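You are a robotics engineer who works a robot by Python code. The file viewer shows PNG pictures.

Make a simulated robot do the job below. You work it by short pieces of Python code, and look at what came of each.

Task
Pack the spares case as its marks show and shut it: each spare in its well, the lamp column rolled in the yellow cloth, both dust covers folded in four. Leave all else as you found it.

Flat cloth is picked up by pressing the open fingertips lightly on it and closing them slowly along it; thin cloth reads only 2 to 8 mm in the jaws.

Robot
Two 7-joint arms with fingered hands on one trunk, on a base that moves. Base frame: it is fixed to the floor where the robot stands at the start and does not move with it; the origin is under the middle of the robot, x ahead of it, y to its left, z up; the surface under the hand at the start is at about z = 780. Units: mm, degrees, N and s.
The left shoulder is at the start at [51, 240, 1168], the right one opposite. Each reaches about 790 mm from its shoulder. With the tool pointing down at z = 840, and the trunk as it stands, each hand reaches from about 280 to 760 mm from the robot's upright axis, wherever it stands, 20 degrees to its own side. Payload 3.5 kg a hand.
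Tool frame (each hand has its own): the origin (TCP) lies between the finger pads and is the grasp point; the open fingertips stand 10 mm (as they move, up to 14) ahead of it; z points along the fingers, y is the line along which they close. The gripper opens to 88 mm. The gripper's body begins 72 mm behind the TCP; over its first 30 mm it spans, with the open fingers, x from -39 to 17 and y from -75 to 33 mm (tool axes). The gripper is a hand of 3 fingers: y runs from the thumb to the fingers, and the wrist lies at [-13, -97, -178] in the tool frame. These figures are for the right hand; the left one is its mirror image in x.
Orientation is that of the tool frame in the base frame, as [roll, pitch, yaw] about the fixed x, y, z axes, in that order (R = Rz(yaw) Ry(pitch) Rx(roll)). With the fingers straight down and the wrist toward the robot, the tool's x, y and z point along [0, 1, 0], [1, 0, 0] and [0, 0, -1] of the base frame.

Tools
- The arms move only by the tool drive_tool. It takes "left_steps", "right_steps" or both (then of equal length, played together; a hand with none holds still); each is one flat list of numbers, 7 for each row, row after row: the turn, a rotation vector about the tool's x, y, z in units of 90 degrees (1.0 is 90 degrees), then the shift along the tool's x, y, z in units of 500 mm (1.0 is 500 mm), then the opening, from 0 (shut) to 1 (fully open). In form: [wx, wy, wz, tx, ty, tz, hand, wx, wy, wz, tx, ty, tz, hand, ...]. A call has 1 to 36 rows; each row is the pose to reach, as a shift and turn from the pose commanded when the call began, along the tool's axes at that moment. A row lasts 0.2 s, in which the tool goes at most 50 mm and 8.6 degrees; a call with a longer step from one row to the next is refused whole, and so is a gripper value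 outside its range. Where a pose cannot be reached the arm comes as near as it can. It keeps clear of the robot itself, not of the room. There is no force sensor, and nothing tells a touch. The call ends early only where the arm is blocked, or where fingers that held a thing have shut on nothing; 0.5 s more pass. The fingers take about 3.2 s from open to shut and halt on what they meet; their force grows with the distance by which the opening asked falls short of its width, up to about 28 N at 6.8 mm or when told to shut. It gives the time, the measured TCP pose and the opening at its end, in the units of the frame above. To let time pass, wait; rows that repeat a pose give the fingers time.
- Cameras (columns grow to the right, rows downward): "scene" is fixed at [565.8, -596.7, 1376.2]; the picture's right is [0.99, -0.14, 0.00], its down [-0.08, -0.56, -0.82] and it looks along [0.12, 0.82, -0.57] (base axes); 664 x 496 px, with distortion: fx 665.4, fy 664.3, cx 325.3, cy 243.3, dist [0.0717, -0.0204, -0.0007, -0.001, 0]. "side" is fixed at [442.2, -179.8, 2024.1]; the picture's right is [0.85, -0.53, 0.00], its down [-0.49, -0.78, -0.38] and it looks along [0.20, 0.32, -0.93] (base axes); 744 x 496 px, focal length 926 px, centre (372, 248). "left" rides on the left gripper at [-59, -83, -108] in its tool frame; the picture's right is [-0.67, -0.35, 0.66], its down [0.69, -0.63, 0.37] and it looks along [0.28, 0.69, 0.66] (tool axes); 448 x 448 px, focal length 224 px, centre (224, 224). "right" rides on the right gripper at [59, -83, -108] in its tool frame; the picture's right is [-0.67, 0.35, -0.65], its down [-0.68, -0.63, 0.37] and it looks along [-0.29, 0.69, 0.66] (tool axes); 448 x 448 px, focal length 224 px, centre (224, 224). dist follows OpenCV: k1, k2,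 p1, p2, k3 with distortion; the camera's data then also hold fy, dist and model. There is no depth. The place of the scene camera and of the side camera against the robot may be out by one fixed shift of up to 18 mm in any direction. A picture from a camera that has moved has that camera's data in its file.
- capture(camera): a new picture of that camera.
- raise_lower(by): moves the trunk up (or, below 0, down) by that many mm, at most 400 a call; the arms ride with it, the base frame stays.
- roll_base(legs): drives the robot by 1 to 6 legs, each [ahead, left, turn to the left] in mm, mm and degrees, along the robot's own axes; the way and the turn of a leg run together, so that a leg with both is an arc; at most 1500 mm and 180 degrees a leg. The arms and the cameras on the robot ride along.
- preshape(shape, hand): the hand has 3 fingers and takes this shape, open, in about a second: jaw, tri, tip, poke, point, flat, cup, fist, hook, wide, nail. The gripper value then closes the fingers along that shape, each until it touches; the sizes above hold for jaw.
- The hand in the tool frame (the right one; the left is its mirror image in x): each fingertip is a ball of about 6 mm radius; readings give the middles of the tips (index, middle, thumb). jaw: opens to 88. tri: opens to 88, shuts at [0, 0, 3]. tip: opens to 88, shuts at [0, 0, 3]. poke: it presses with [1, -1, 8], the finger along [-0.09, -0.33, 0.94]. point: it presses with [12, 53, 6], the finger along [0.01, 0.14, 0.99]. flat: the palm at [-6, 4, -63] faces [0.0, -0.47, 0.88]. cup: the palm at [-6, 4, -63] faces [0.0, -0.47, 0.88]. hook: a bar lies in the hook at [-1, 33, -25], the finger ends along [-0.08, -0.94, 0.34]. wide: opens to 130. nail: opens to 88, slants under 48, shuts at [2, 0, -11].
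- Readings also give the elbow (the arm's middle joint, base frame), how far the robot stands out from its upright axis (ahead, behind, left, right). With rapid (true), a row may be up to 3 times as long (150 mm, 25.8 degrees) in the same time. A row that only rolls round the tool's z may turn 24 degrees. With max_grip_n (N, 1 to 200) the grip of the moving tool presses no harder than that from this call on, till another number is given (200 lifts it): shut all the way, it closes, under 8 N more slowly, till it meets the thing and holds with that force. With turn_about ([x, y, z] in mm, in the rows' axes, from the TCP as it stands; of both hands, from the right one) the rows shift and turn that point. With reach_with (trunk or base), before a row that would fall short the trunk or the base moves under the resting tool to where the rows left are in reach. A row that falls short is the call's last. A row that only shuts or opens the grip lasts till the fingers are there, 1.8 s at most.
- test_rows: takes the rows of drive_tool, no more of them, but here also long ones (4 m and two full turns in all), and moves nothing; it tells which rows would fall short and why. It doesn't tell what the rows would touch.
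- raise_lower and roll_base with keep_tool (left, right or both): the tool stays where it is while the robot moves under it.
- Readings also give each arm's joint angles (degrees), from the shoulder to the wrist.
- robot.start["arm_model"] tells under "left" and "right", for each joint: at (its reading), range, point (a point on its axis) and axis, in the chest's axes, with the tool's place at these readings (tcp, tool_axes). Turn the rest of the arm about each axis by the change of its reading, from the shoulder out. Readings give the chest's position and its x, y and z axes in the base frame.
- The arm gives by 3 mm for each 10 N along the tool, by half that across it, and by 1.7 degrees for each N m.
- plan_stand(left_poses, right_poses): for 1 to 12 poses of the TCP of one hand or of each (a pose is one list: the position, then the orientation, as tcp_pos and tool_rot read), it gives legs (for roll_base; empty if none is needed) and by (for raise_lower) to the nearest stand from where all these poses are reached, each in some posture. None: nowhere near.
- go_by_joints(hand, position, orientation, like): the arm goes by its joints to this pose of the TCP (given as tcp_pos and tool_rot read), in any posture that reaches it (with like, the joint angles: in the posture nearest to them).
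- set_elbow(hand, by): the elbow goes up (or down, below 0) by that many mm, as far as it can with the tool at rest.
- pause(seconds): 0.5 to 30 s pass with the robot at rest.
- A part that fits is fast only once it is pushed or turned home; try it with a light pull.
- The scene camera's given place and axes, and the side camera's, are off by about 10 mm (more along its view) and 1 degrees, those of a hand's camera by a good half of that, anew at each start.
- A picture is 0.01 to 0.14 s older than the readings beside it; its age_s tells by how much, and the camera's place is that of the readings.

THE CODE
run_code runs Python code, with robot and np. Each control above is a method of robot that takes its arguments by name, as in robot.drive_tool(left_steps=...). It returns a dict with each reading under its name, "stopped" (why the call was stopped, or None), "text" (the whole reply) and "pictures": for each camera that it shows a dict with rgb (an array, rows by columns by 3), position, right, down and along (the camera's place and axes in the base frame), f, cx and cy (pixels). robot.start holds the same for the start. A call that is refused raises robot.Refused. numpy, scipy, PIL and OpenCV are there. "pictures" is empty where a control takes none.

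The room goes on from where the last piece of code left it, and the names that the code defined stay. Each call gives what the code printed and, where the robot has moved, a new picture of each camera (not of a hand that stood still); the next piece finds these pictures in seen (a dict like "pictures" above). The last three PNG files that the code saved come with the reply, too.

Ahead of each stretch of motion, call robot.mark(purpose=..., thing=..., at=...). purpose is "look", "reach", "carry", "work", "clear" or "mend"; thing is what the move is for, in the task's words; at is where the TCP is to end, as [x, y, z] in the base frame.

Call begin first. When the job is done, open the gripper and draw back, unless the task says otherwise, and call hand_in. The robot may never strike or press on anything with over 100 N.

Request:
begin()

```text
The code runs in /workdir/runs/start0.
t: 0.0
left_tcp_pos: [408.5, 226.2, 919.7]
left_tool_rot: [-179.9, 0.0, 90.0]
left_grip_width: 87.6
left_shape: jaw
left_fingertips: [[-5.6, 49.5, 2.4], [9.0, 50.5, 3.6], [-0.2, -49.5, 1.5]]
left_joint angles: [18.0, -7.7, 8.9, 137.3, 48.4, -140.9, 45.5]
left_elbow: [130.0, 198.0, 879.0]
right_tcp_pos: [442.3, -151.8, 918.4]
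right_tool_rot: [-179.9, 0.1, 89.9]
right_grip_width: 87.6
right_shape: jaw
right_fingertips: [[4.0, 48.3, 2.8], [-9.3, 49.4, 3.2], [0.5, -50.6, 0.7]]
right_joint angles: [22.2, -8.8, -4.3, 128.1, 36.0, -134.4, 52.3]
right_elbow: [149.0, -183.0, 887.0]
trunk travel left (down, up): [-247.0, 207.0]
robot x, y, heading: [-0.2, 1.8, 0.0]
stands out: [510.0, 230.0, 300.0, 310.0]
chest position: [7.0, 0.2, 1171.0]
chest axes: [[0.9932, 0.0, -0.1166], [0.0, 1.0, -0.0002], [0.1166, 0.0002, 0.9932]]
at 0 s; pictures: scene, right, left, side
```

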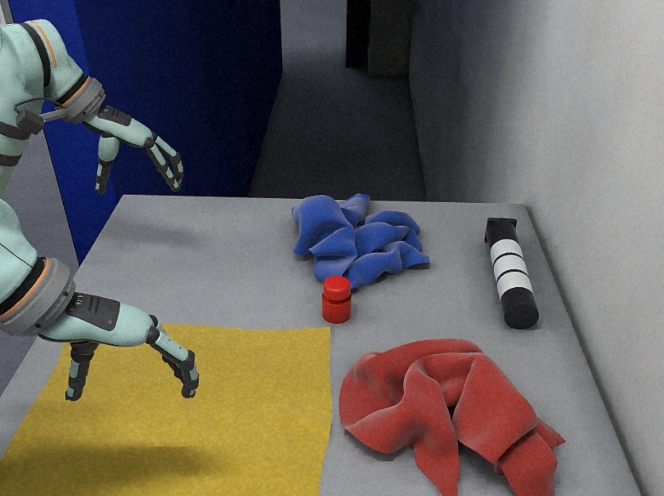

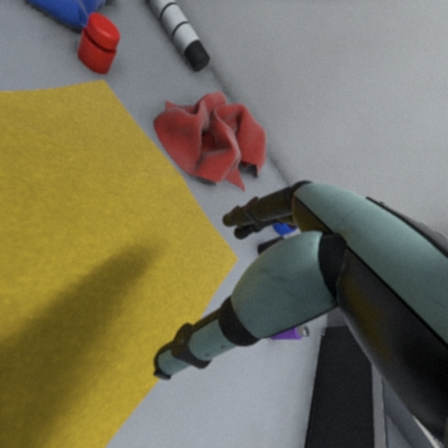

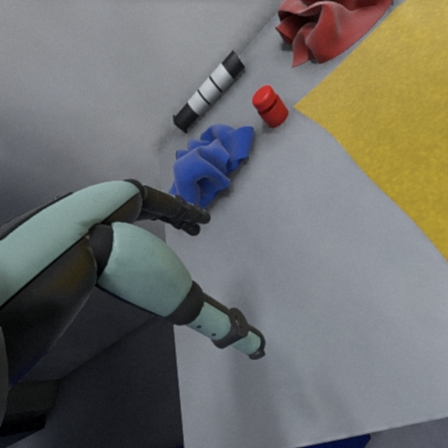

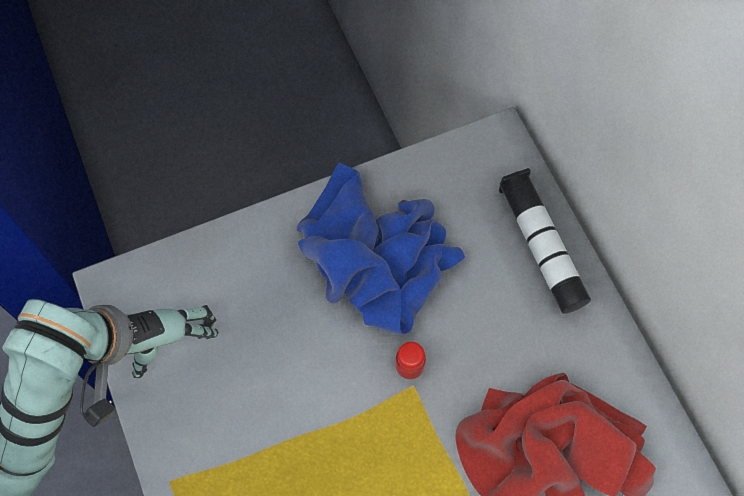

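```python
import numpy as np, cv2, os
from PIL import Image
st=robot.start
print(st.keys())
for k,v in st.items():
    if k not in('pictures','text'): print(k,v)
for k,p in st['pictures'].items():
    print(k,{a:(b if a!='rgb' else b.shape) for a,b in p.items()})
def save(p,name,s=2,box=None):
    im=p['rgb'] if isinstance(p,dict) else p
    if box is not None: im=im[box[1]:box[3],box[0]:box[2]]
    im=cv2.resize(im,None,fx=s,fy=s,interpolation=cv2.INTER_CUBIC)
    Image.fromarray(im).save(name)
save(st['pictures']['right'],'r.png',2.5)
save(st['pictures']['scene'],'sc.png',2)
save(st['pictures']['side'],'si.png',2)
print([m for m in dir(robot) if not m.startswith('_')])
```

```text
dict_keys(['stopped', 'text', 't', 'left_tcp_pos', 'left_tool_rot', 'left_grip_width', 'left_shape', 'left_fingertips', 'left_joint angles', 'left_elbow', 'right_tcp_pos', 'right_tool_rot', 'right_grip_width', 'right_shape', 'right_fingertips', 'right_joint angles', 'right_elbow', 'trunk travel left (down, up)', 'robot x, y, heading', 'stands out', 'chest position', 'chest axes', 'pictures', 'arm_model'])
stopped None
t 0.0
left_tcp_pos [408.5, 226.2, 919.7]
left_tool_rot [-179.9, 0.0, 90.0]
left_grip_width 87.6
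left_shape jaw
left_fingertips [[-5.6, 49.5, 2.4], [9.0, 50.5, 3.6], [-0.2, -49.5, 1.5]]
left_joint angles [18.0, -7.7, 8.9, 137.3, 48.4, -140.9, 45.5]
left_elbow [130.0, 198.0, 879.0]
right_tcp_pos [442.3, -151.8, 918.4]
right_tool_rot [-179.9, 0.1, 89.9]
right_grip_width 87.6
right_shape jaw
right_fingertips [[4.0, 48.3, 2.8], [-9.3, 49.4, 3.2], [0.5, -50.6, 0.7]]
right_joint angles [22.2, -8.8, -4.3, 128.1, 36.0, -134.4, 52.3]
right_elbow [149.0, -183.0, 887.0]
trunk travel left (down, up) [-247.0, 207.0]
robot x, y, heading [-0.2, 1.8, 0.0]
stands out [510.0, 230.0, 300.0, 310.0]
chest position [7.0, 0.2, 1171.0]
chest axes [[0.9932, 0.0, -0.1166], [0.0, 1.0, -0.0002], [0.1166, 0.0002, 0.9932]]
arm_model {'left': {'at': [17.98, -7.71, 8.85, 137.29, 48.43, -140.9, 45.51], 'range': [[-66.0, 170.0], [-23.0, 147.0], [-147.0, 147.0], [2.0, 144.0], [-164.0, 164.0], [-164.0, 164.0], [-172.0, 172.0]], 'point': [[37.5, 172.8, 1.0], [43.6, 239.9, 2.0], [69.1, 226.6, -83.7], [156.2, 197.4, -275.6], [222.7, 209.5, -207.4], [308.9, 238.6, -35.7], [346.9, 238.6, -75.4]], 'axis': [[0.0006, -0.9553, -0.2957], [0.9506, -0.0913, 0.2968], [-0.2819, 0.1471, 0.9481], [0.0177, -0.9872, 0.1584], [-0.4435, -0.1497, -0.8837], [-0.7922, -0.6067, -0.0656], [-0.6915, 0.0004, 0.7224]], 'slides': [False, False, False, False, False, False, False], 'tcp': [426.0, 225.8, -200.9], 'tool_axes': [[0.0002, 1.0, -0.0004], [0.9931, -0.0001, 0.1175], [0.1175, -0.0004, -0.9931]]}, 'right': {'at': [22.23, -8.81, -4.29, 128.08, 35.96, -134.38, 52.3], 'range': [[-66.0, 170.0], [-23.0, 147.0], [-147.0, 147.0], [2.0, 144.0], [-164.0, 164.0], [-164.0, 164.0], [-172.0, 172.0]], 'point': [[37.5, -173.2, 1.0], [45.0, -240.2, 2.4], [75.9, -224.6, -81.1], [174.3, -182.7, -265.0], [244.5, -172.0, -200.6], [342.7, -164.5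, -33.0], [380.7, -164.6, -72.8]], 'axis': [[-0.0006, -0.9554, 0.2953], [-0.9249, -0.1118, -0.3633], [0.3419, 0.1731, -0.9237], [0.2349, -0.9674, -0.0943], [0.5054, 0.0387, 0.862], [0.8396, -0.5315, 0.1118], [0.6908, -0.0019, -0.7231]], 'slides': [False, False, False, False, False, False, False], 'tcp': [459.7, -152.1, -198.3], 'tool_axes': [[0.0024, 1.0, -0.0004], [0.9932, -0.0023, 0.1165], [0.1165, -0.0007, -0.9932]]}}
scene {'position': array([ 565.8, -596.7, 1376.2]), 'right': array([ 0.9902, -0.1394,  0.    ]), 'down': array([-0.0788, -0.56  , -0.8248]), 'along': array([ 0.115 ,  0.8167, -0.5655]), 'f': 665.4, 'cx': 325.3, 'cy': 243.3, 'fy': 664.3, 'dist': array([ 0.0717, -0.0204, -0.0007, -0.001 ,  0.    ]), 'model': 'radial', 'age_s': 0.08, 'rgb': (496, 664, 3)}
right {'position': array([ 359.1,  -92.7, 1025.6]), 'right': array([ 0.3484, -0.6693,  0.6562]), 'down': array([-0.6317, -0.6849, -0.3631]), 'along': array([ 0.6925, -0.2881, -0.6614]), 'f': 224.3, 'cx': 224.0, 'cy': 224.0, 'age_s': 0.077, 'rgb': (448, 448, 3)}
left {'position': array([ 324.8,  166.9, 1027.7]), 'right': array([-0.3494, -0.6712, -0.6538]), 'down': array([-0.6298,  0.6848, -0.3664]), 'along': array([ 0.6937,  0.2838, -0.6621]), 'f': 224.3, 'cx': 224.0, 'cy': 224.0, 'age_s': 0.092, 'rgb': (448, 448, 3)}
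side {'position': array([ 442.2, -179.8, 2024.1]), 'right': array([ 0.8455, -0.5339,  0.    ]), 'down': array([-0.4939, -0.7821, -0.3799]), 'along': array([ 0.2028,  0.3212, -0.925 ]), 'f': 925.5, 'cx': 372.0, 'cy': 248.0, 'age_s': 0.095, 'rgb': (496, 744, 3)}
['Refused', 'start']
at 0 s; pictures: r.png, sc.png, si.png
```

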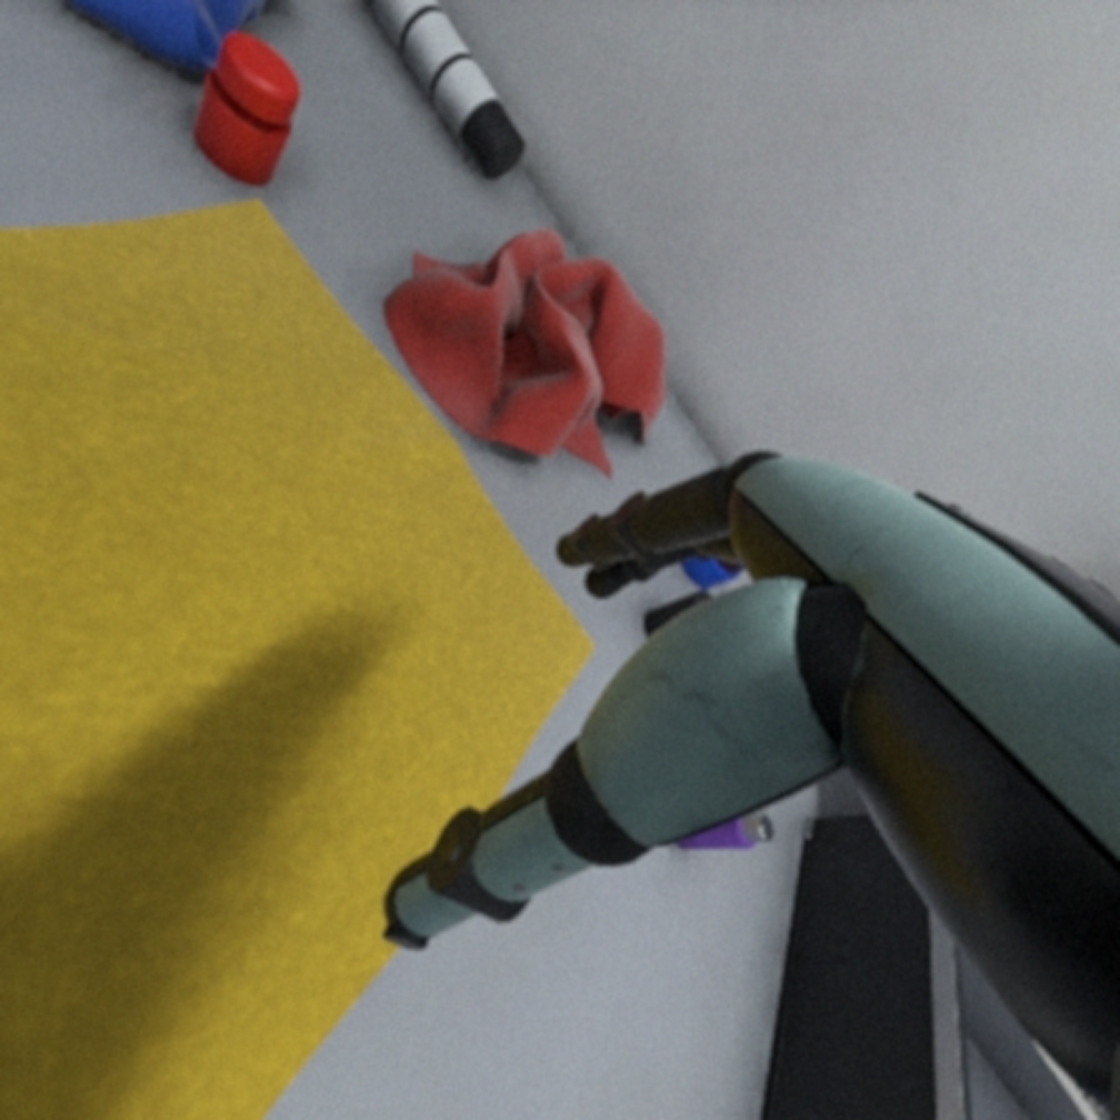

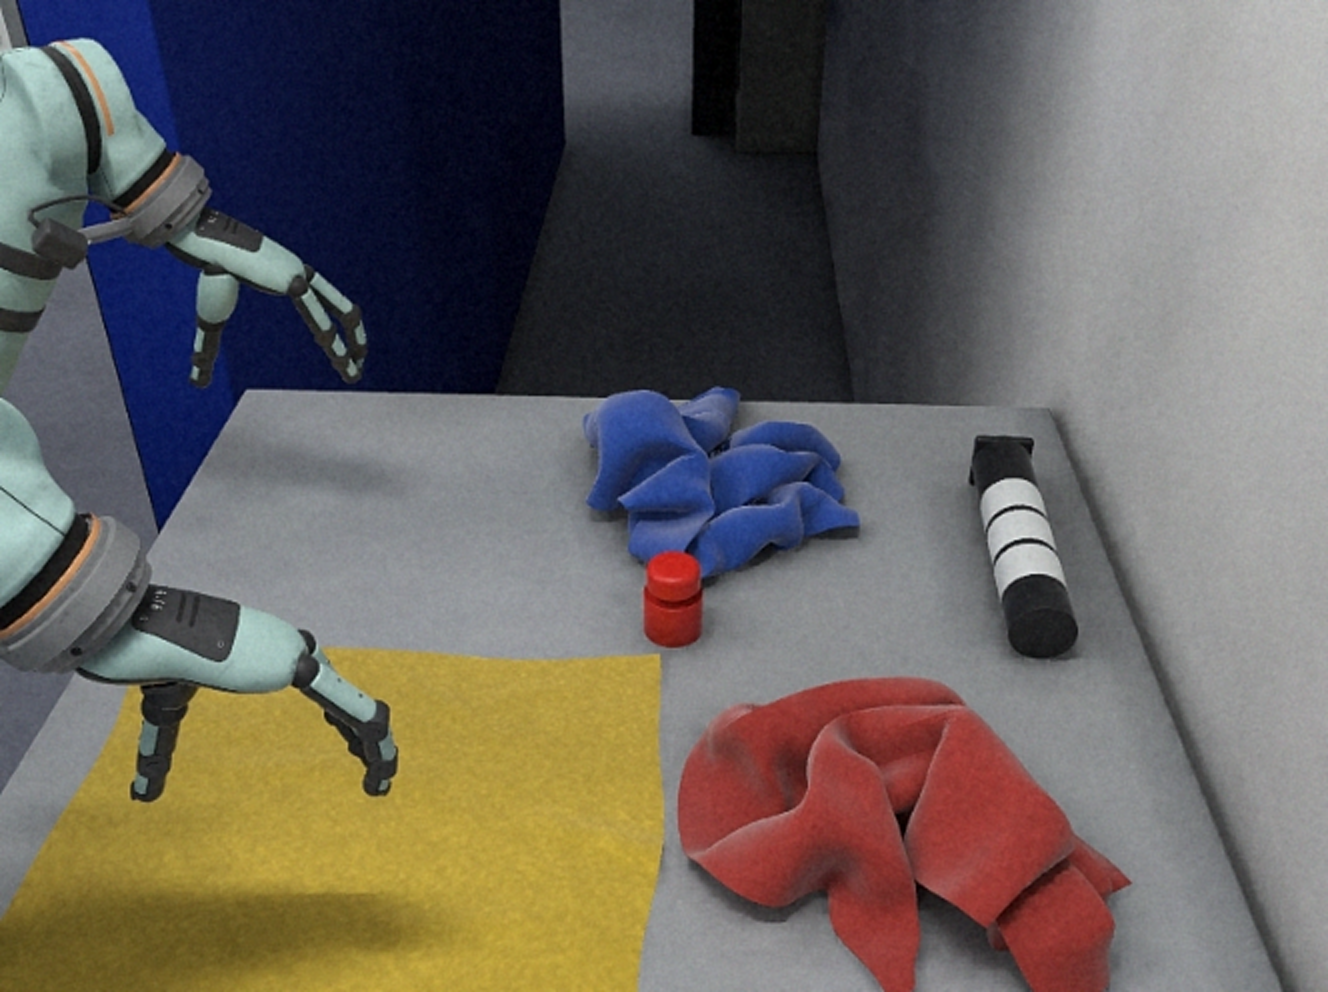

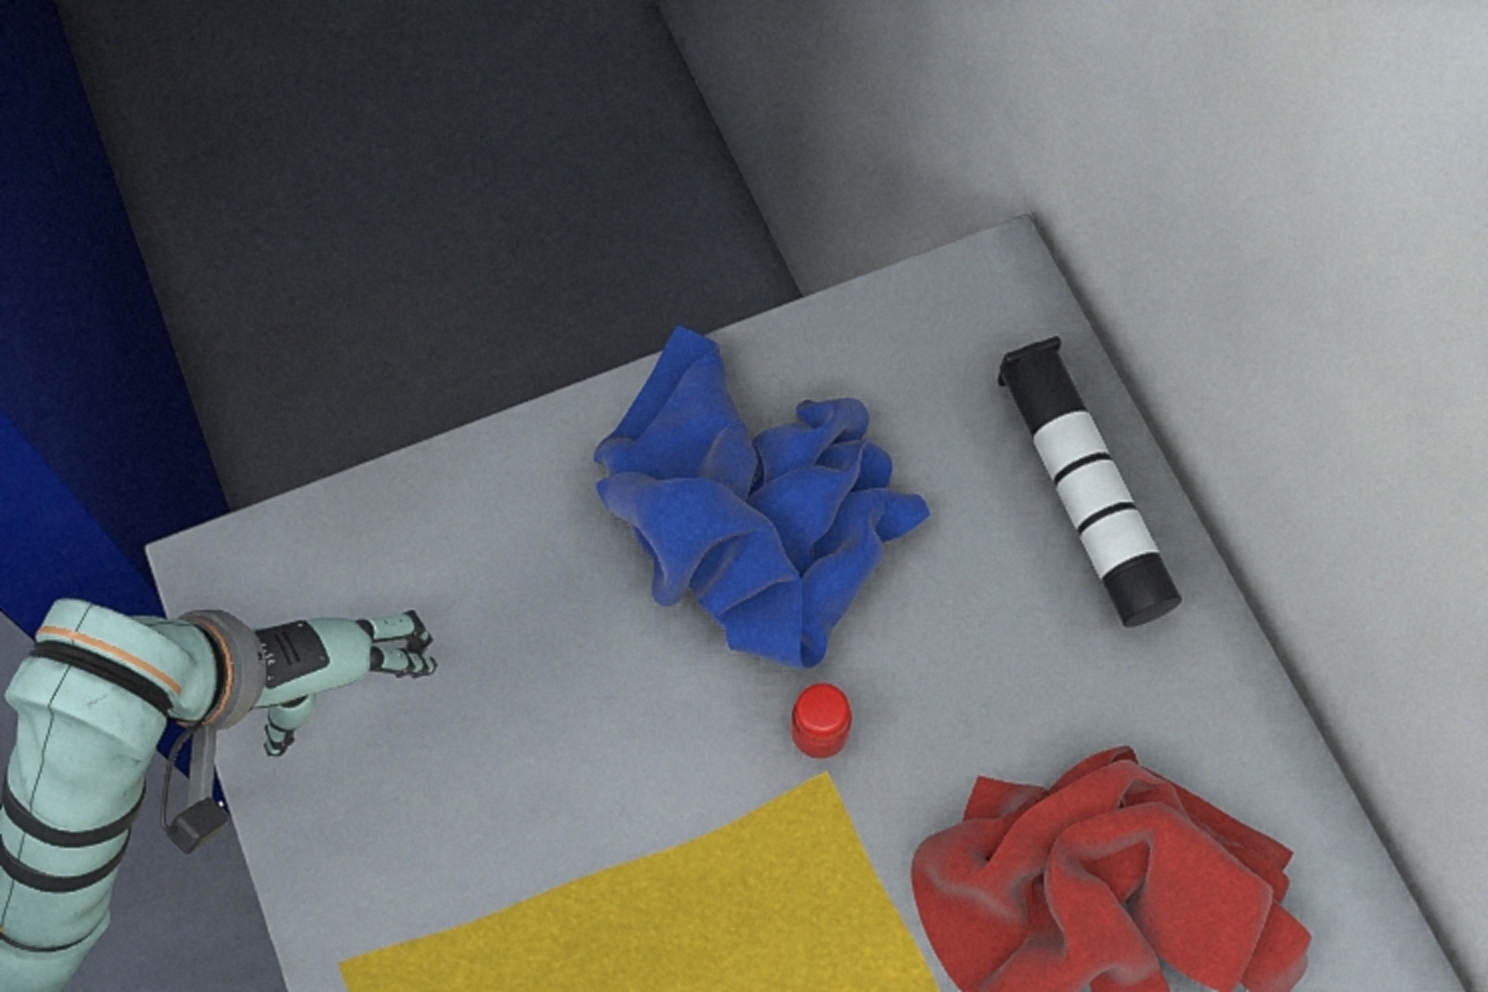

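```python
from scipy.spatial.transform import Rotation as Rot
from PIL import ImageDraw
def proj(p,P):
    P=np.asarray(P,float); d=P-p['position']
    x=d@p['right']; y=d@p['down']; z=d@p['along']
    z=np.where(z<1e-3,1e-3,z)
    x=x/z;y=y/z
    if 'dist' in p and p['dist'] is not None:
        k1,k2,p1,p2,k3=p['dist']; r2=x*x+y*y
        rr=np.minimum(r2,1.0)
        f=1+k1*rr+k2*rr*rr+k3*rr**3
        x,y=x*f+2*p1*x*y+p2*(r2+2*x*x), y*f+p1*(r2+2*y*y)+2*p2*x*y
    return np.stack([p['cx']+p['f']*x,p['cy']+p.get('fy',p['f'])*y],-1)
def ray(p,u,v):
    x=(u-p['cx'])/p['f']; y=(v-p['cy'])/p.get('fy',p['f'])
    if 'dist' in p and p['dist'] is not None:
        K=np.array([[p['f'],0,p['cx']],[0,p.get('fy',p['f']),p['cy']],[0,0,1]])
        x,y=cv2.undistortPoints(np.array([[[u,v]]],float),K,np.array(p['dist'])).ravel()
    d=x*p['right']+y*p['down']+p['along']
    return d/np.linalg.norm(d)
def hit(p,u,v,z=780):
    d=ray(p,u,v); t=(z-p['position'][2])/d[2]
    return p['position']+t*d
def tri(obs):
    A=np.zeros((3,3));b=np.zeros(3)
    for p,u,v in obs:
        d=ray(p,u,v);M=np.eye(3)-np.outer(d,d);A+=M;b+=M@p['position']
    X=np.linalg.solve(A,b)
    return X,[np.round(proj(p,X)-[u,v],1) for p,u,v in obs]
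def ortho(p,xr,yr,z=780,s=1.0,grid=50,name=None):
    # picture: up = +x, left = +y
    H=int((xr[1]-xr[0])*s);W=int((yr[1]-yr[0])*s)
    X=xr[1]-(np.arange(H)+.5)/s;Y=yr[1]-(np.arange(W)+.5)/s
    XX,YY=np.meshgrid(X,Y,indexing='ij')
    P=np.stack([XX,YY,np.full_like(XX,z)],-1)
    uv=proj(p,P).astype(np.float32)
    im=cv2.remap(p['rgb'],uv[...,0]-0.0,uv[...,1]-0.0,cv2.INTER_CUBIC,borderValue=(0,0,0))
    if grid:
        I=Image.fromarray(im).convert('RGBA');O=Image.new('RGBA',I.size,(0,0,0,0));D=ImageDraw.Draw(O)
        for x in range(int(np.ceil(xr[0]/grid)*grid),int(xr[1]),grid):
            r=(xr[1]-x)*s;D.line([(0,r),(W,r)],fill=(0,255,255,70));D.text((2,r-11),str(x),fill=(255,255,255,255))
        for y in range(int(np.ceil(yr[0]/grid)*grid),int(yr[1]),grid):
            c=(yr[1]-y)*s;D.line([(c,0),(c,H)],fill=(0,255,255,70));D.text((c+2,2),str(y),fill=(255,255,255,255))
        im=np.array(Image.alpha_composite(I,O).convert('RGB'))
    if name: Image.fromarray(im).save(name)
    return im
P0=st['pictures']
a=[ortho(P0[k],(200,1150),(-800,550),s=0.6,grid=100) for k in('scene','side','left','right')]
Image.fromarray(np.vstack([np.hstack(a[:2]),np.hstack(a[2:])])).save('o.png')
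for nm,obs in dict(ycorner=[('scene',330,327),('side',414,386),('right',104,80),('left',293,106)],
   tfl=[('scene',122.5,195),('side',73,273)],tfr=[('scene',525,204),('side',515,107)],
   redtop=[('scene',336.5,283),('side',411,353.5),('right',103,28),('left',263,96)]).items():
    print(nm,tri([(P0[k],u,v) for k,u,v in obs]),[np.round(hit(P0[k],u,v)) for k,u,v in obs])
```

```text
ycorner (array([657.54444758,  61.51915302, 780.07913785]), [array([-5.4,  3.3]), array([-3.3, -8.8]), array([9.2, 2.4]), array([2.5, 0.6])]) [array([666.,  67., 780.]), array([655.,  49., 780.]), array([646.,  68., 780.]), array([664.,  62., 780.])]
tfl (array([344.44913964, 448.38972352, 786.37421729]), [array([-7.9,  1.4]), array([ 7.4, -6. ])]) [array([355., 463., 780.]), array([331., 449., 780.])]
tfr (array([1035.82784299,  332.5072258 ,  780.5083253 ]), [array([-4.3,  0.9]), array([ 4.3, -1.8])]) [array([1044.,  335.,  780.]), array([1029.,  334.,  780.])]
redtop (array([668.87719678,  89.88381562, 829.49954782]), [array([-6.4,  4.2]), array([-3.4, -7.6]), array([11. ,  4.1]), array([0.3, 1.2])]) [array([689., 161., 780.]), array([676.,  89., 780.]), array([731., 144., 780.]), array([759.,  69., 780.])]
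at 0 s; pictures: o.png
```

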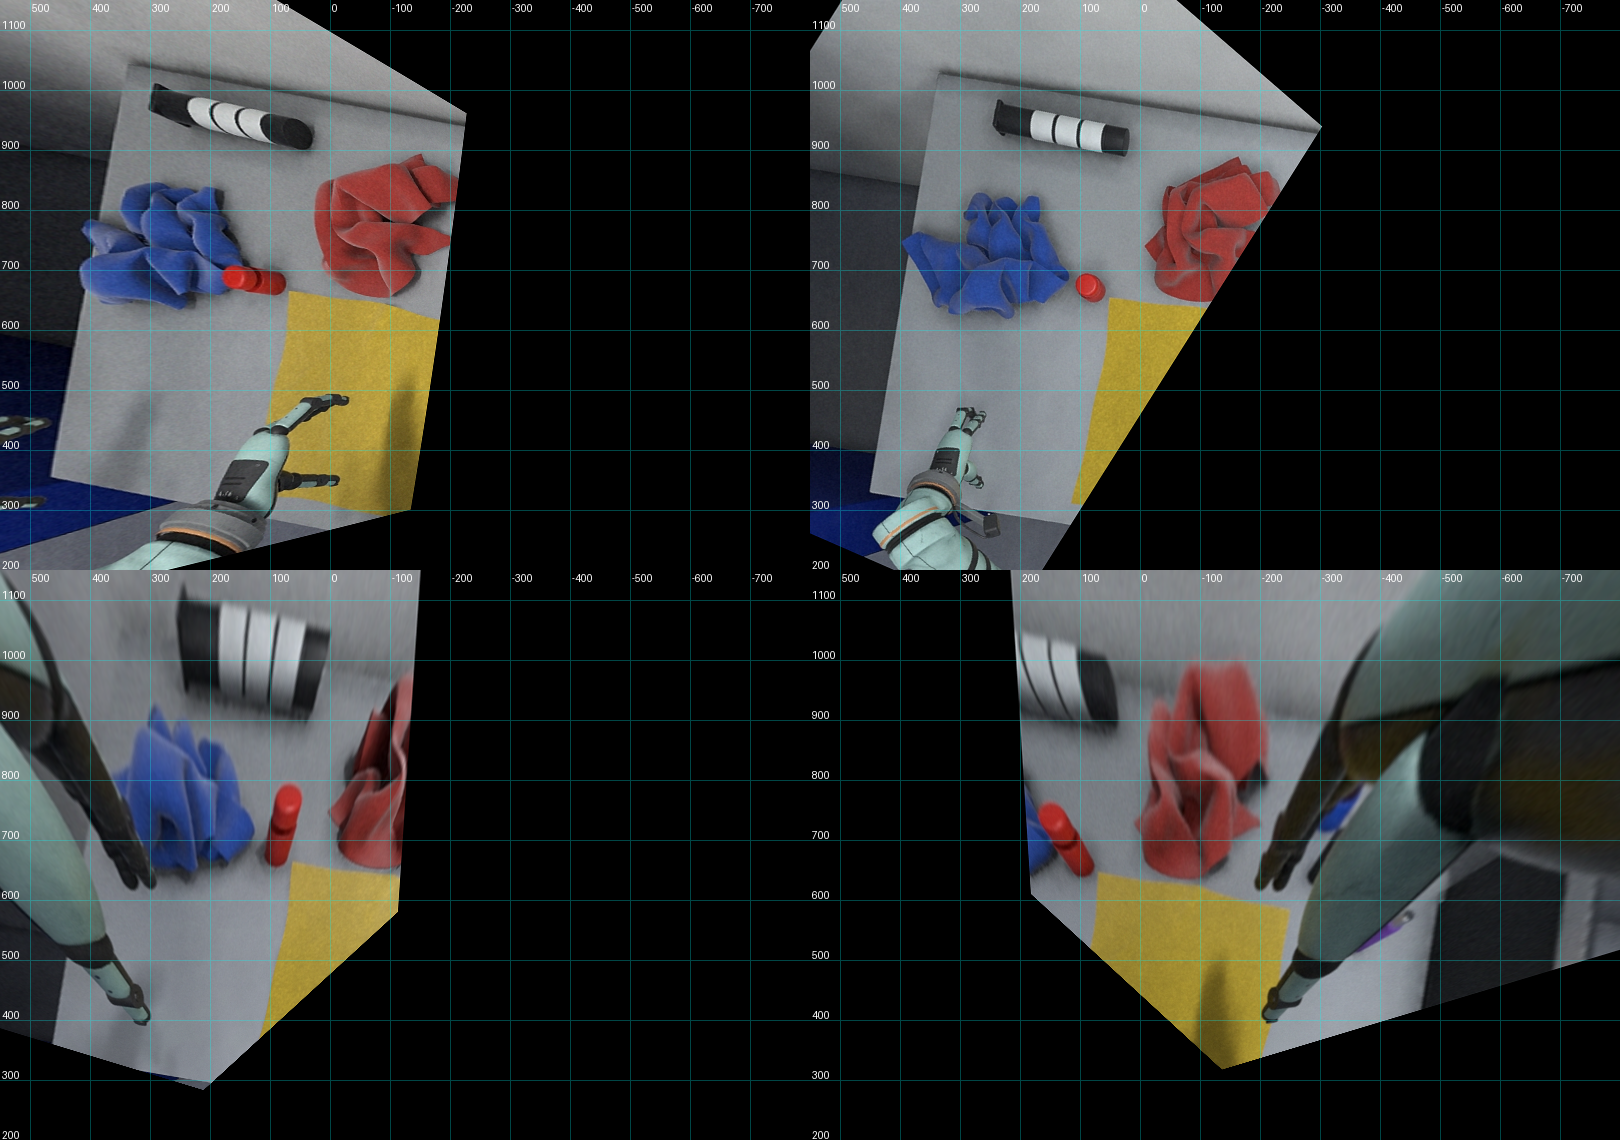

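```python
def RR(rpy): return Rot.from_euler('xyz',rpy,degrees=True).as_matrix()
def RPY(R): return Rot.from_matrix(R).as_euler('xyz',degrees=True)
def down(yaw=90,tilt=0,side=0):
    # tool straight down, tool y heading = yaw-90 ; tilt>0 : fingers point away (along tool y) 
    return RR([180,0,yaw])@Rot.from_rotvec(np.radians([-tilt,0,0])).as_matrix()@Rot.from_rotvec(np.radians([0,side,0])).as_matrix()
S={'last':st}
CMD={}
def sync(r,hands=('left','right')):
    for h in hands:
        g=CMD[h][2] if h in CMD else 1.0
        CMD[h]=[np.array(r[h+'_tcp_pos'],float),RR(r[h+'_tool_rot']),g]
sync(st)
def plan(h,wps,v=45,w=8.0):
    # wps: (p,R,g[,v]) ; None keeps
    p,R,g=CMD[h]; out=[]
    for wp in wps:
        p1=p if wp[0] is None else np.array(wp[0],float); R1=R if wp[1] is None else wp[1]; g1=g if wp[2] is None else wp[2]
        vv=wp[3] if len(wp)>3 else v
        rv=Rot.from_matrix(R.T@R1).as_rotvec()
        n=max(1,int(np.ceil(max(np.linalg.norm(p1-p)/vv,np.degrees(np.linalg.norm(rv))/w)-1e-9)))
        for i in range(1,n+1):
            t=i/n; out.append((p+(p1-p)*t,R@Rot.from_rotvec(rv*t).as_matrix(),g+(g1-g)*t))
        p,R,g=p1,R1,g1
    return out
def rows(h,seq):
    p0,R0,_=CMD[h];o=[]
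    for p,R,g in seq:
        o+=list(Rot.from_matrix(R0.T@R).as_rotvec()/(np.pi/2))+list(R0.T@(p-p0)/500)+[float(np.clip(g,0,1))]
    return [float(x) for x in o]
def brief(r):
    s=f"t={r['t']} stop={r['stopped']}"
    for h in('left','right'):
        s+=f"\n {h}: {r[h+'_tcp_pos']} {r[h+'_tool_rot']} w={r[h+'_grip_width']} el={r[h+'_elbow']} q={r[h+'_joint angles']}"
    s+=f"\n base={r['robot x, y, heading']} chest={r['chest position']} trunk={r['trunk travel left (down, up)']}"
    print(s)
def play(L=None,Rr=None,quiet=False,**kw):
    seqs={h:s for h,s in(('left',L),('right',Rr)) if s}
    n=max(len(s) for s in seqs.values())
    for h in seqs: seqs[h]=seqs[h]+[seqs[h][-1]]*(n-len(seqs[h]))
    for i in range(0,n,36):
        a={h+'_steps':rows(h,s[i:i+36]) for h,s in seqs.items()}
        r=robot.drive_tool(**a,**kw); S['last']=r
        bad=False
        for h,s in seqs.items():
            e=s[min(i+35,n-1)];CMD[h]=[e[0].copy(),e[1].copy(),e[2]]
            dp=np.array(r[h+'_tcp_pos'])-e[0];da=np.degrees(Rot.from_matrix(e[1].T@RR(r[h+'_tool_rot'])).magnitude())
            if np.linalg.norm(dp)>2.5 or da>1.5: print('OFF',h,dp.round(1),round(da,1))
        if r['stopped']:
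            print('STOPPED',r['text']); sync(r,list(seqs)); break
    if not quiet: brief(r)
    return r
def test(L=None,Rr=None):
    a={h+'_steps':rows(h,s) for h,s in(('left',L),('right',Rr)) if s}
    r=robot.test_rows(**a); print(r['text']); return r
seq=plan('right',[([420,-200,1020],down(70),None),([380,-290,1090],down(35),None)])
test(Rr=seq)
```

```text
every row is in reach
right fingertips at the last pose, as now bent (base frame): [[411.0, -328.0, 1089.0], [400.0, -336.0, 1088.0], [350.0, -249.0, 1090.0]]
at 0 s; pictures: scene, side
```

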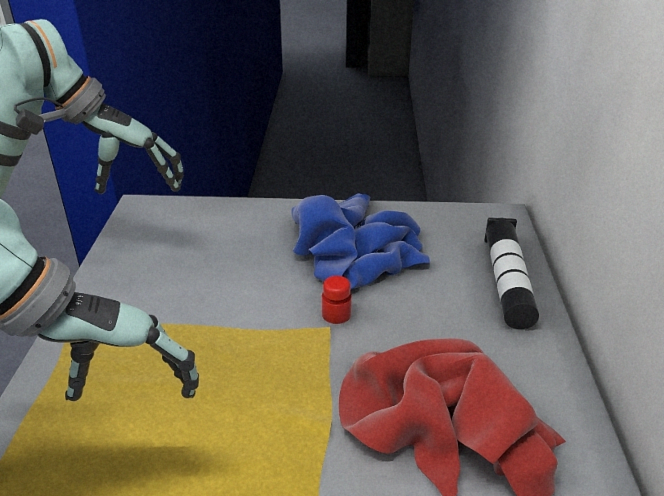

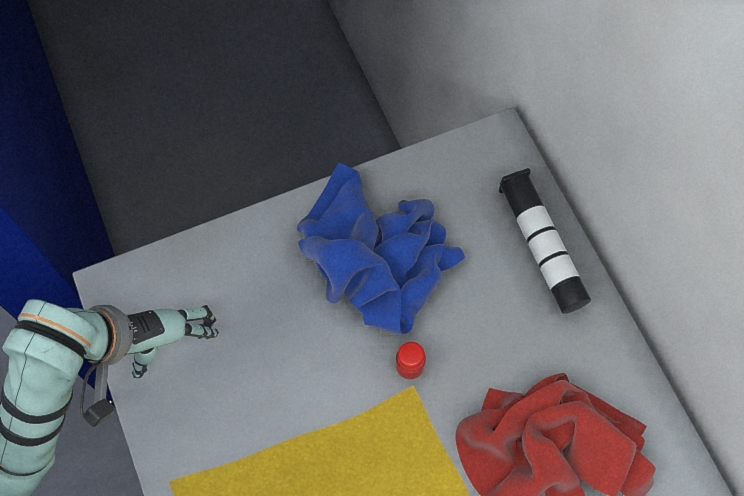

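```python
robot.mark(purpose='look',thing='spares case',at=[380,-290,1090])
r=play(Rr=seq)
print(r['pictures'].keys())
P1=robot.capture(camera='right')['pictures']['right']
save(P1,'r.png',2.5)
```

```text
t=4.5 stop=None
 left: [408.2, 225.3, 919.9] [-179.9, 0.0, 90.0] w=87.6 el=[130.0, 197.0, 879.0] q=[18.0, -7.8, 8.9, 137.3, 48.5, -141.1, 45.6]
 right: [379.0, -290.4, 1091.5] [-180.0, -0.2, 35.1] w=87.9 el=[193.0, -477.0, 1316.0] q=[118.3, 87.7, -94.6, 139.6, 127.0, -125.8, 170.5]
 base=[-0.2, 1.8, 0.0] chest=[6.9, -0.9, 1170.9] trunk=[-247.0, 207.0]
dict_keys([])
at 4 s; pictures: scene, right, side, r.png
```

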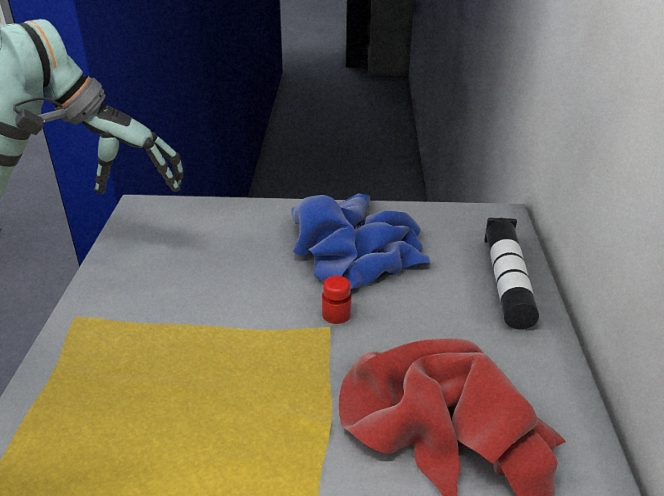

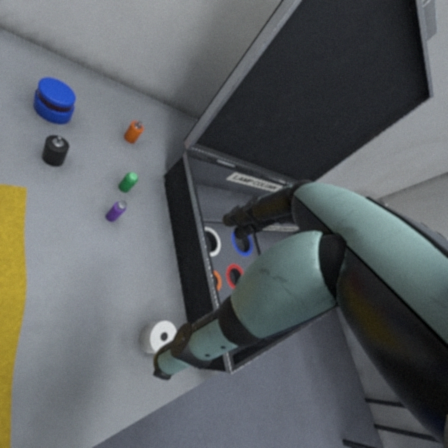

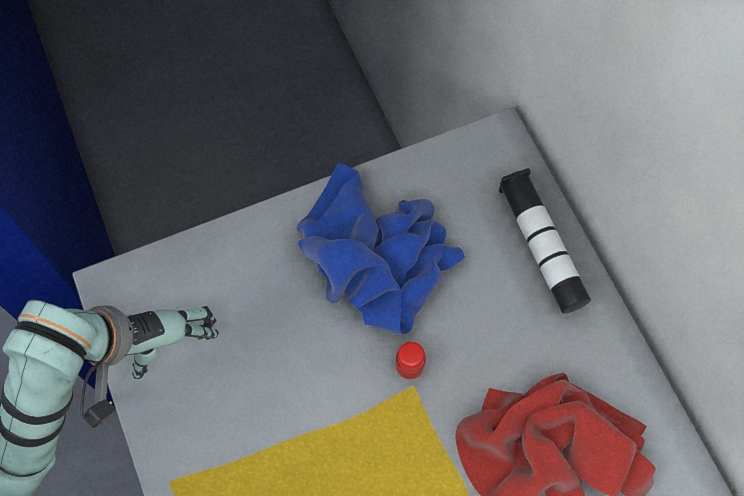

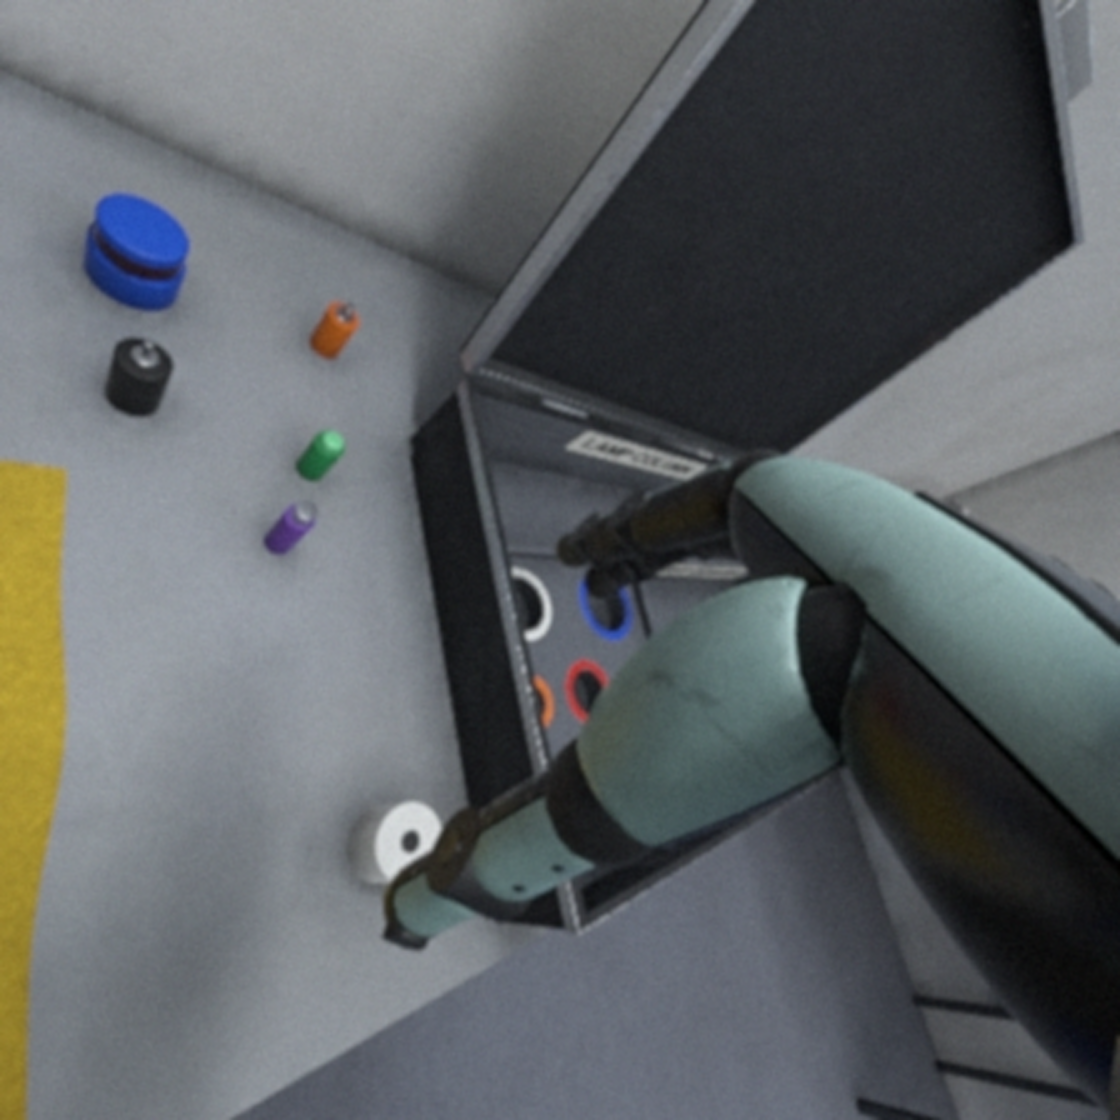

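```python
a=[ortho(P1,(100,1050),(-1100,-100),z=z,s=0.8,grid=100) for z in(780,880)]
Image.fromarray(np.hstack(a)).save('o.png')
for n,(u,v) in dict(cBL=(412,443),cFL=(497,922),tedge=(230,1120),ycorner=(65,468),wall1=(0,70),wall2=(490,293)).items(): print(n,hit(P1,u/2.5-.3,v/2.5-.3).round())
for z in (860,880,900,920):
  print(z,[hit(P1,u/2.5-.3,v/2.5-.3,z).round() for u,v in((462,380),(575,930),(838,765))])
print(P1['position'])
```

```text
cBL [ 630. -509.  780.]
cFL [ 212. -438.  780.]
tedge [ 217. -253.  780.]
ycorner [ 602. -245.  780.]
wall1 [ 937. -259.  780.]
wall2 [ 860. -708.  780.]
860 [array([ 650., -525.,  860.]), array([ 207., -444.,  860.]), array([ 134., -922.,  860.])]
880 [array([ 634., -505.,  880.]), array([ 217., -429.,  880.]), array([ 148., -878.,  880.])]
900 [array([ 618., -485.,  900.]), array([ 228., -414.,  900.]), array([ 163., -835.,  900.])]
920 [array([ 602., -465.,  920.]), array([ 238., -399.,  920.]), array([ 177., -792.,  920.])]
[ 378.5 -188.7 1198.7]
at 4 s; pictures: o.png
```

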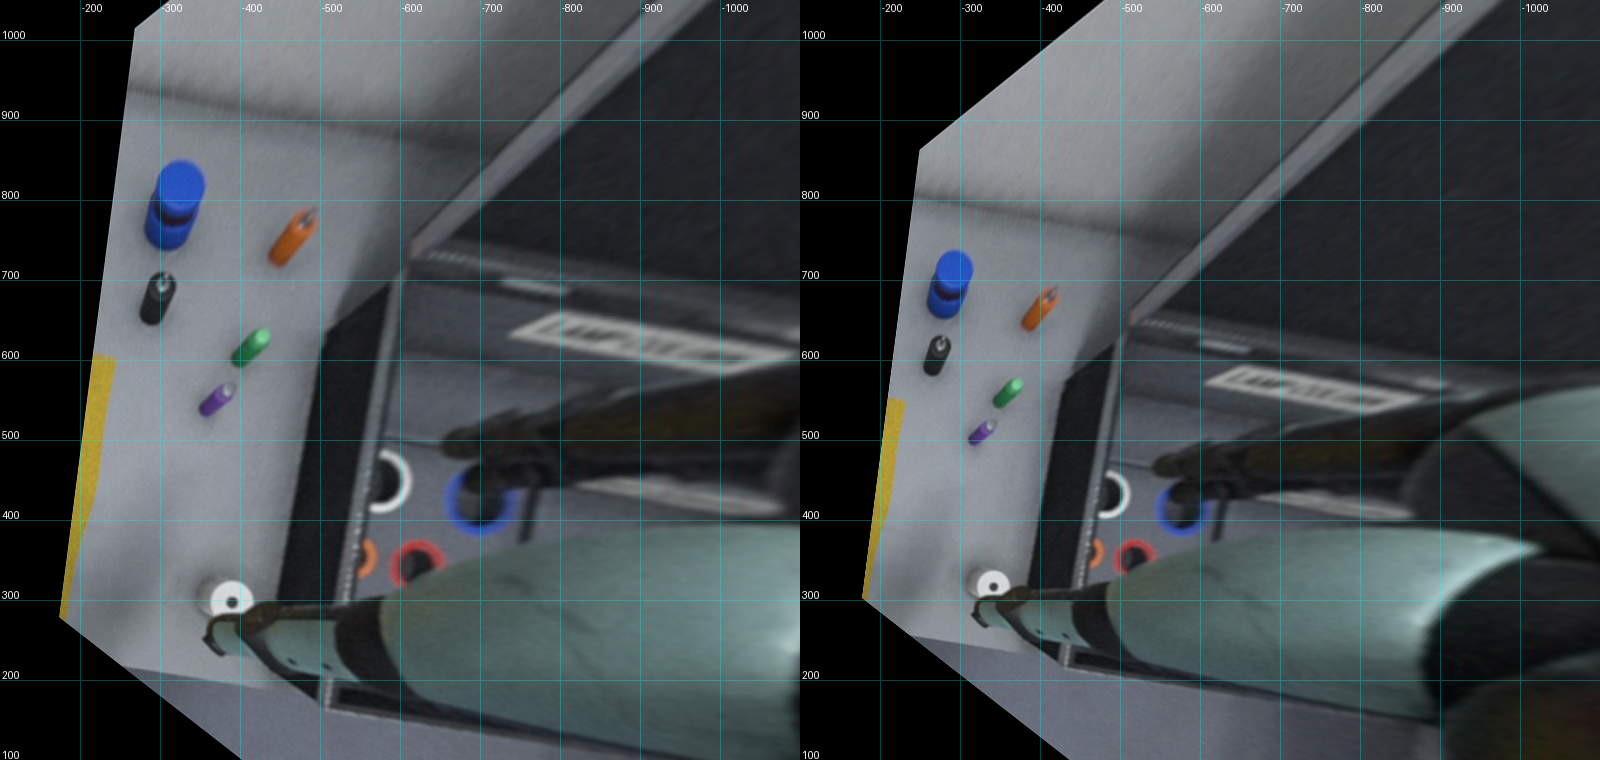

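```python
TH=np.radians(-9.5)
A_=np.array([np.cos(TH),np.sin(TH),0]);B_=np.array([-np.sin(TH),np.cos(TH),0]);Z_=np.array([0,0,1.])
def W(a,b,z): return a*A_+b*B_+z*Z_
def T(p): p=np.asarray(p,float); return np.stack([p@A_,p@B_,p[...,2]],-1)
YAW=90+np.degrees(TH)
def camrel(h,r,p):
    Rt=RR(r[h+'_tool_rot']);pt=np.array(r[h+'_tcp_pos'])
    return Rt.T@(p['position']-pt),Rt.T@np.stack([p['right'],p['down'],p['along']],1)
CR={h:camrel(h,st,P0[h]) for h in('left','right')}
print(CR)
def vcam(h,p,R):
    c,M=CR[h];M=R@M
    return dict(position=np.array(p)+R@c,right=M[:,0],down=M[:,1],along=M[:,2],f=224.3,cx=224.,cy=224.)
def preview(h,p,R,polys,base):
    c=vcam(h,p,R);im=(base['rgb']*0.6).astype(np.uint8).copy()
    for pl in polys: cv2.polylines(im,[proj(c,np.array(pl)).astype(np.int32)],True,(255,255,0),1)
    return im
casepoly=[W(290,-400,870),W(705,-400,870),W(705,-880,870),W(290,-880,870)]
c=[(W(420,-700,1130),down(YAW,0,-20)),(W(420,-700,1130),down(YAW-30,0,-20)),(W(400,-700,1130),down(YAW-60,15,0)),(W(420,-720,1130),down(YAW-30,-10,-35)),(W(400,-680,1130),down(YAW-20,0,20)),(W(330,-700,1130),down(YAW-30,0,-20))]
ims=[preview('right',p,R,[casepoly],P1) for p,R in c]
for p,R in c: print(T(vcam('right',p,R)['position']).round(),R[:,2].round(2))
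Image.fromarray(np.vstack([np.hstack(ims[:3]),np.hstack(ims[3:])])).save('o.png')
```

```text
{'left': (array([ -59.3       ,  -83.88836798, -107.85375152]), array([[-0.6712    ,  0.6848    ,  0.2838    ],
       [-0.34825837, -0.62915955,  0.69485453],
       [ 0.65440882,  0.36749865,  0.66088826]])), 'right': (array([  58.76750967,  -83.49017381, -107.15717747]), array([[-0.66983517, -0.68536671, -0.28573612],
       [ 0.34842384, -0.62986688,  0.69415595],
       [-0.65564103,  0.36539663,  0.66068919]]))}
[ 337. -608. 1211.] [-0.06 -0.34 -0.94]
[ 394. -579. 1211.] [-0.22 -0.26 -0.94]
[ 397. -577. 1212.] [ 0.09 -0.24 -0.97]
[ 412. -589. 1198.] [-0.47 -0.35 -0.81]
[ 328. -634. 1251.] [ 0.17  0.3  -0.94]
[ 304. -579. 1211.] [-0.22 -0.26 -0.94]
at 4 s; pictures: o.png
```

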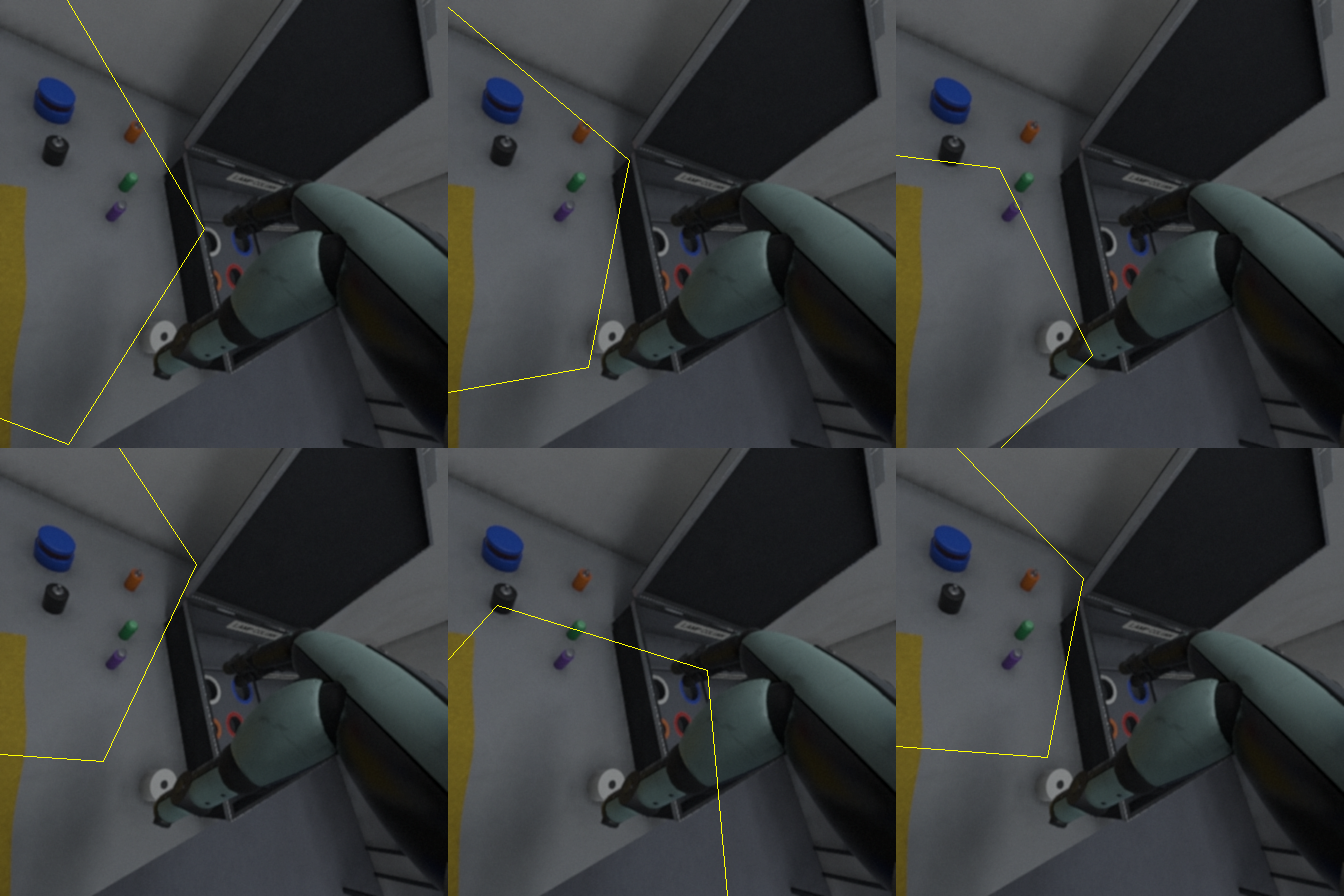

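```python
maskR=np.zeros((448,448),np.uint8)
cv2.fillPoly(maskR,[np.array([(220,218),(250,197),(300,180),(340,186),(448,238),(448,448),(420,445),(370,375),(336,310),(260,342),(205,370),(165,382),(152,372),(158,350),(185,322),(218,308),(235,280),(270,243),(235,240)],np.int32)],1)
maskL=maskR[:,::-1].copy()
def visfrac(h,p,R,pts):
    uv=proj(vcam(h,p,R),pts);m=maskR if h=='right' else maskL
    ok=(uv>4).all(1)&(uv<444).all(1);u=np.clip(uv,0,447).astype(int)
    return (ok&(m[u[:,1],u[:,0]]==0)).mean()
pts=np.array([W(a,b,835) for a in np.linspace(300,690,9) for b in np.linspace(-410,-870,9)])
res=[]
for a in(300,360,420):
 for b in(-480,-540,-600,-660):
  for z in(1050,1100):
   for dy in(-45,-30,-15,0):
    for tl in(-15,0,15):
     for sd in(-35,-25,-15,0):
      res.append((visfrac('right',W(a,b,z),down(YAW+dy,tl,sd),pts),a,b,z,dy,tl,sd))
res.sort(reverse=True)
for x in res[:25]: print(np.round(x,2))
```

```text
[ 9.80e-01  3.00e+02 -4.80e+02  1.05e+03 -1.50e+01  0.00e+00 -3.50e+01]
[ 9.6e-01  3.0e+02 -4.8e+02  1.1e+03  0.0e+00  0.0e+00 -3.5e+01]
[ 9.6e-01  3.0e+02 -4.8e+02  1.1e+03 -1.5e+01  0.0e+00 -3.5e+01]
[ 9.60e-01  3.00e+02 -5.40e+02  1.05e+03  0.00e+00  0.00e+00 -3.50e+01]
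[ 9.5e-01  3.6e+02 -4.8e+02  1.1e+03  0.0e+00 -1.5e+01 -3.5e+01]
[ 9.5e-01  3.0e+02 -4.8e+02  1.1e+03 -3.0e+01  0.0e+00 -1.5e+01]
[ 9.5e-01  3.0e+02 -4.8e+02  1.1e+03 -3.0e+01  0.0e+00 -2.5e+01]
[ 9.50e-01  3.00e+02 -4.80e+02  1.05e+03  0.00e+00  0.00e+00 -3.50e+01]
[ 9.4e-01  3.6e+02 -4.8e+02  1.1e+03 -3.0e+01  0.0e+00 -2.5e+01]
[ 9.4e-01  3.0e+02 -4.8e+02  1.1e+03 -1.5e+01  0.0e+00 -2.5e+01]
[ 9.4e-01  3.0e+02 -4.8e+02  1.1e+03 -1.5e+01 -1.5e+01 -3.5e+01]
[ 9.40e-01  3.00e+02 -4.80e+02  1.05e+03  0.00e+00  1.50e+01 -3.50e+01]
[ 9.40e-01  3.00e+02 -4.80e+02  1.05e+03 -3.00e+01  0.00e+00 -2.50e+01]
[ 9.4e-01  3.0e+02 -5.4e+02  1.1e+03 -1.5e+01  0.0e+00 -2.5e+01]
[ 9.3e-01  4.2e+02 -4.8e+02  1.1e+03  0.0e+00 -1.5e+01 -3.5e+01]
[ 9.3e-01  4.2e+02 -4.8e+02  1.1e+03 -4.5e+01 -1.5e+01 -2.5e+01]
[ 9.3e-01  3.6e+02 -4.8e+02  1.1e+03  0.0e+00  0.0e+00 -3.5e+01]
[ 9.3e-01  3.6e+02 -4.8e+02  1.1e+03 -1.5e+01 -1.5e+01 -3.5e+01]
[ 9.30e-01  3.60e+02 -4.80e+02  1.05e+03  0.00e+00  0.00e+00 -3.50e+01]
[ 9.30e-01  3.60e+02 -4.80e+02  1.05e+03 -1.50e+01  0.00e+00 -3.50e+01]
[ 9.3e-01  3.6e+02 -5.4e+02  1.1e+03  0.0e+00 -1.5e+01 -3.5e+01]
[ 9.3e-01  3.0e+02 -4.8e+02  1.1e+03  0.0e+00 -1.5e+01 -3.5e+01]
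[ 9.30e-01  3.00e+02 -4.80e+02  1.05e+03 -1.50e+01  1.50e+01 -3.50e+01]
[ 9.3e-01  3.0e+02 -5.4e+02  1.1e+03  0.0e+00  0.0e+00 -2.5e+01]
[ 9.3e-01  3.0e+02 -5.4e+02  1.1e+03  0.0e+00  0.0e+00 -3.5e+01]
at 4 s; pictures: none, as the robot has not moved
```

```python
np.set_printoptions(suppress=True,precision=2,linewidth=150)
tgt=W(320,-490,1060)
seq=plan('right',[(tgt,down(YAW-20,0,-30),None)])
t=test(Rr=seq)
if 'every row' in t['text']:
    robot.mark(purpose='look',thing='spares case',at=list(tgt))
    r=play(Rr=seq)
    P2=robot.capture(camera='right')['pictures']['right']
    save(P2,'r.png',3)
```

```text
every row is in reach
right fingertips at the last pose, as now bent (base frame): [[278.0, -557.0, 1057.0], [272.0, -569.0, 1063.0], [190.0, -512.0, 1060.0]]
t=7.9 stop=None
 left: [408.2, 224.7, 919.9] [-179.9, 0.0, 90.0] w=87.6 el=[130.0, 200.0, 879.0] q=[17.9, -7.1, 8.6, 137.0, 48.8, -140.8, 46.1]
 right: [233.3, -536.6, 1060.7] [-179.9, 29.7, 60.6] w=87.9 el=[-61.0, -521.0, 1117.0] q=[-35.6, 68.3, 60.1, 142.8, 98.4, -133.4, 81.0]
 base=[-0.2, 1.8, 0.0] chest=[5.6, -1.6, 1171.3] trunk=[-247.0, 207.0]
at 8 s; pictures: scene, right, side, r.png
```

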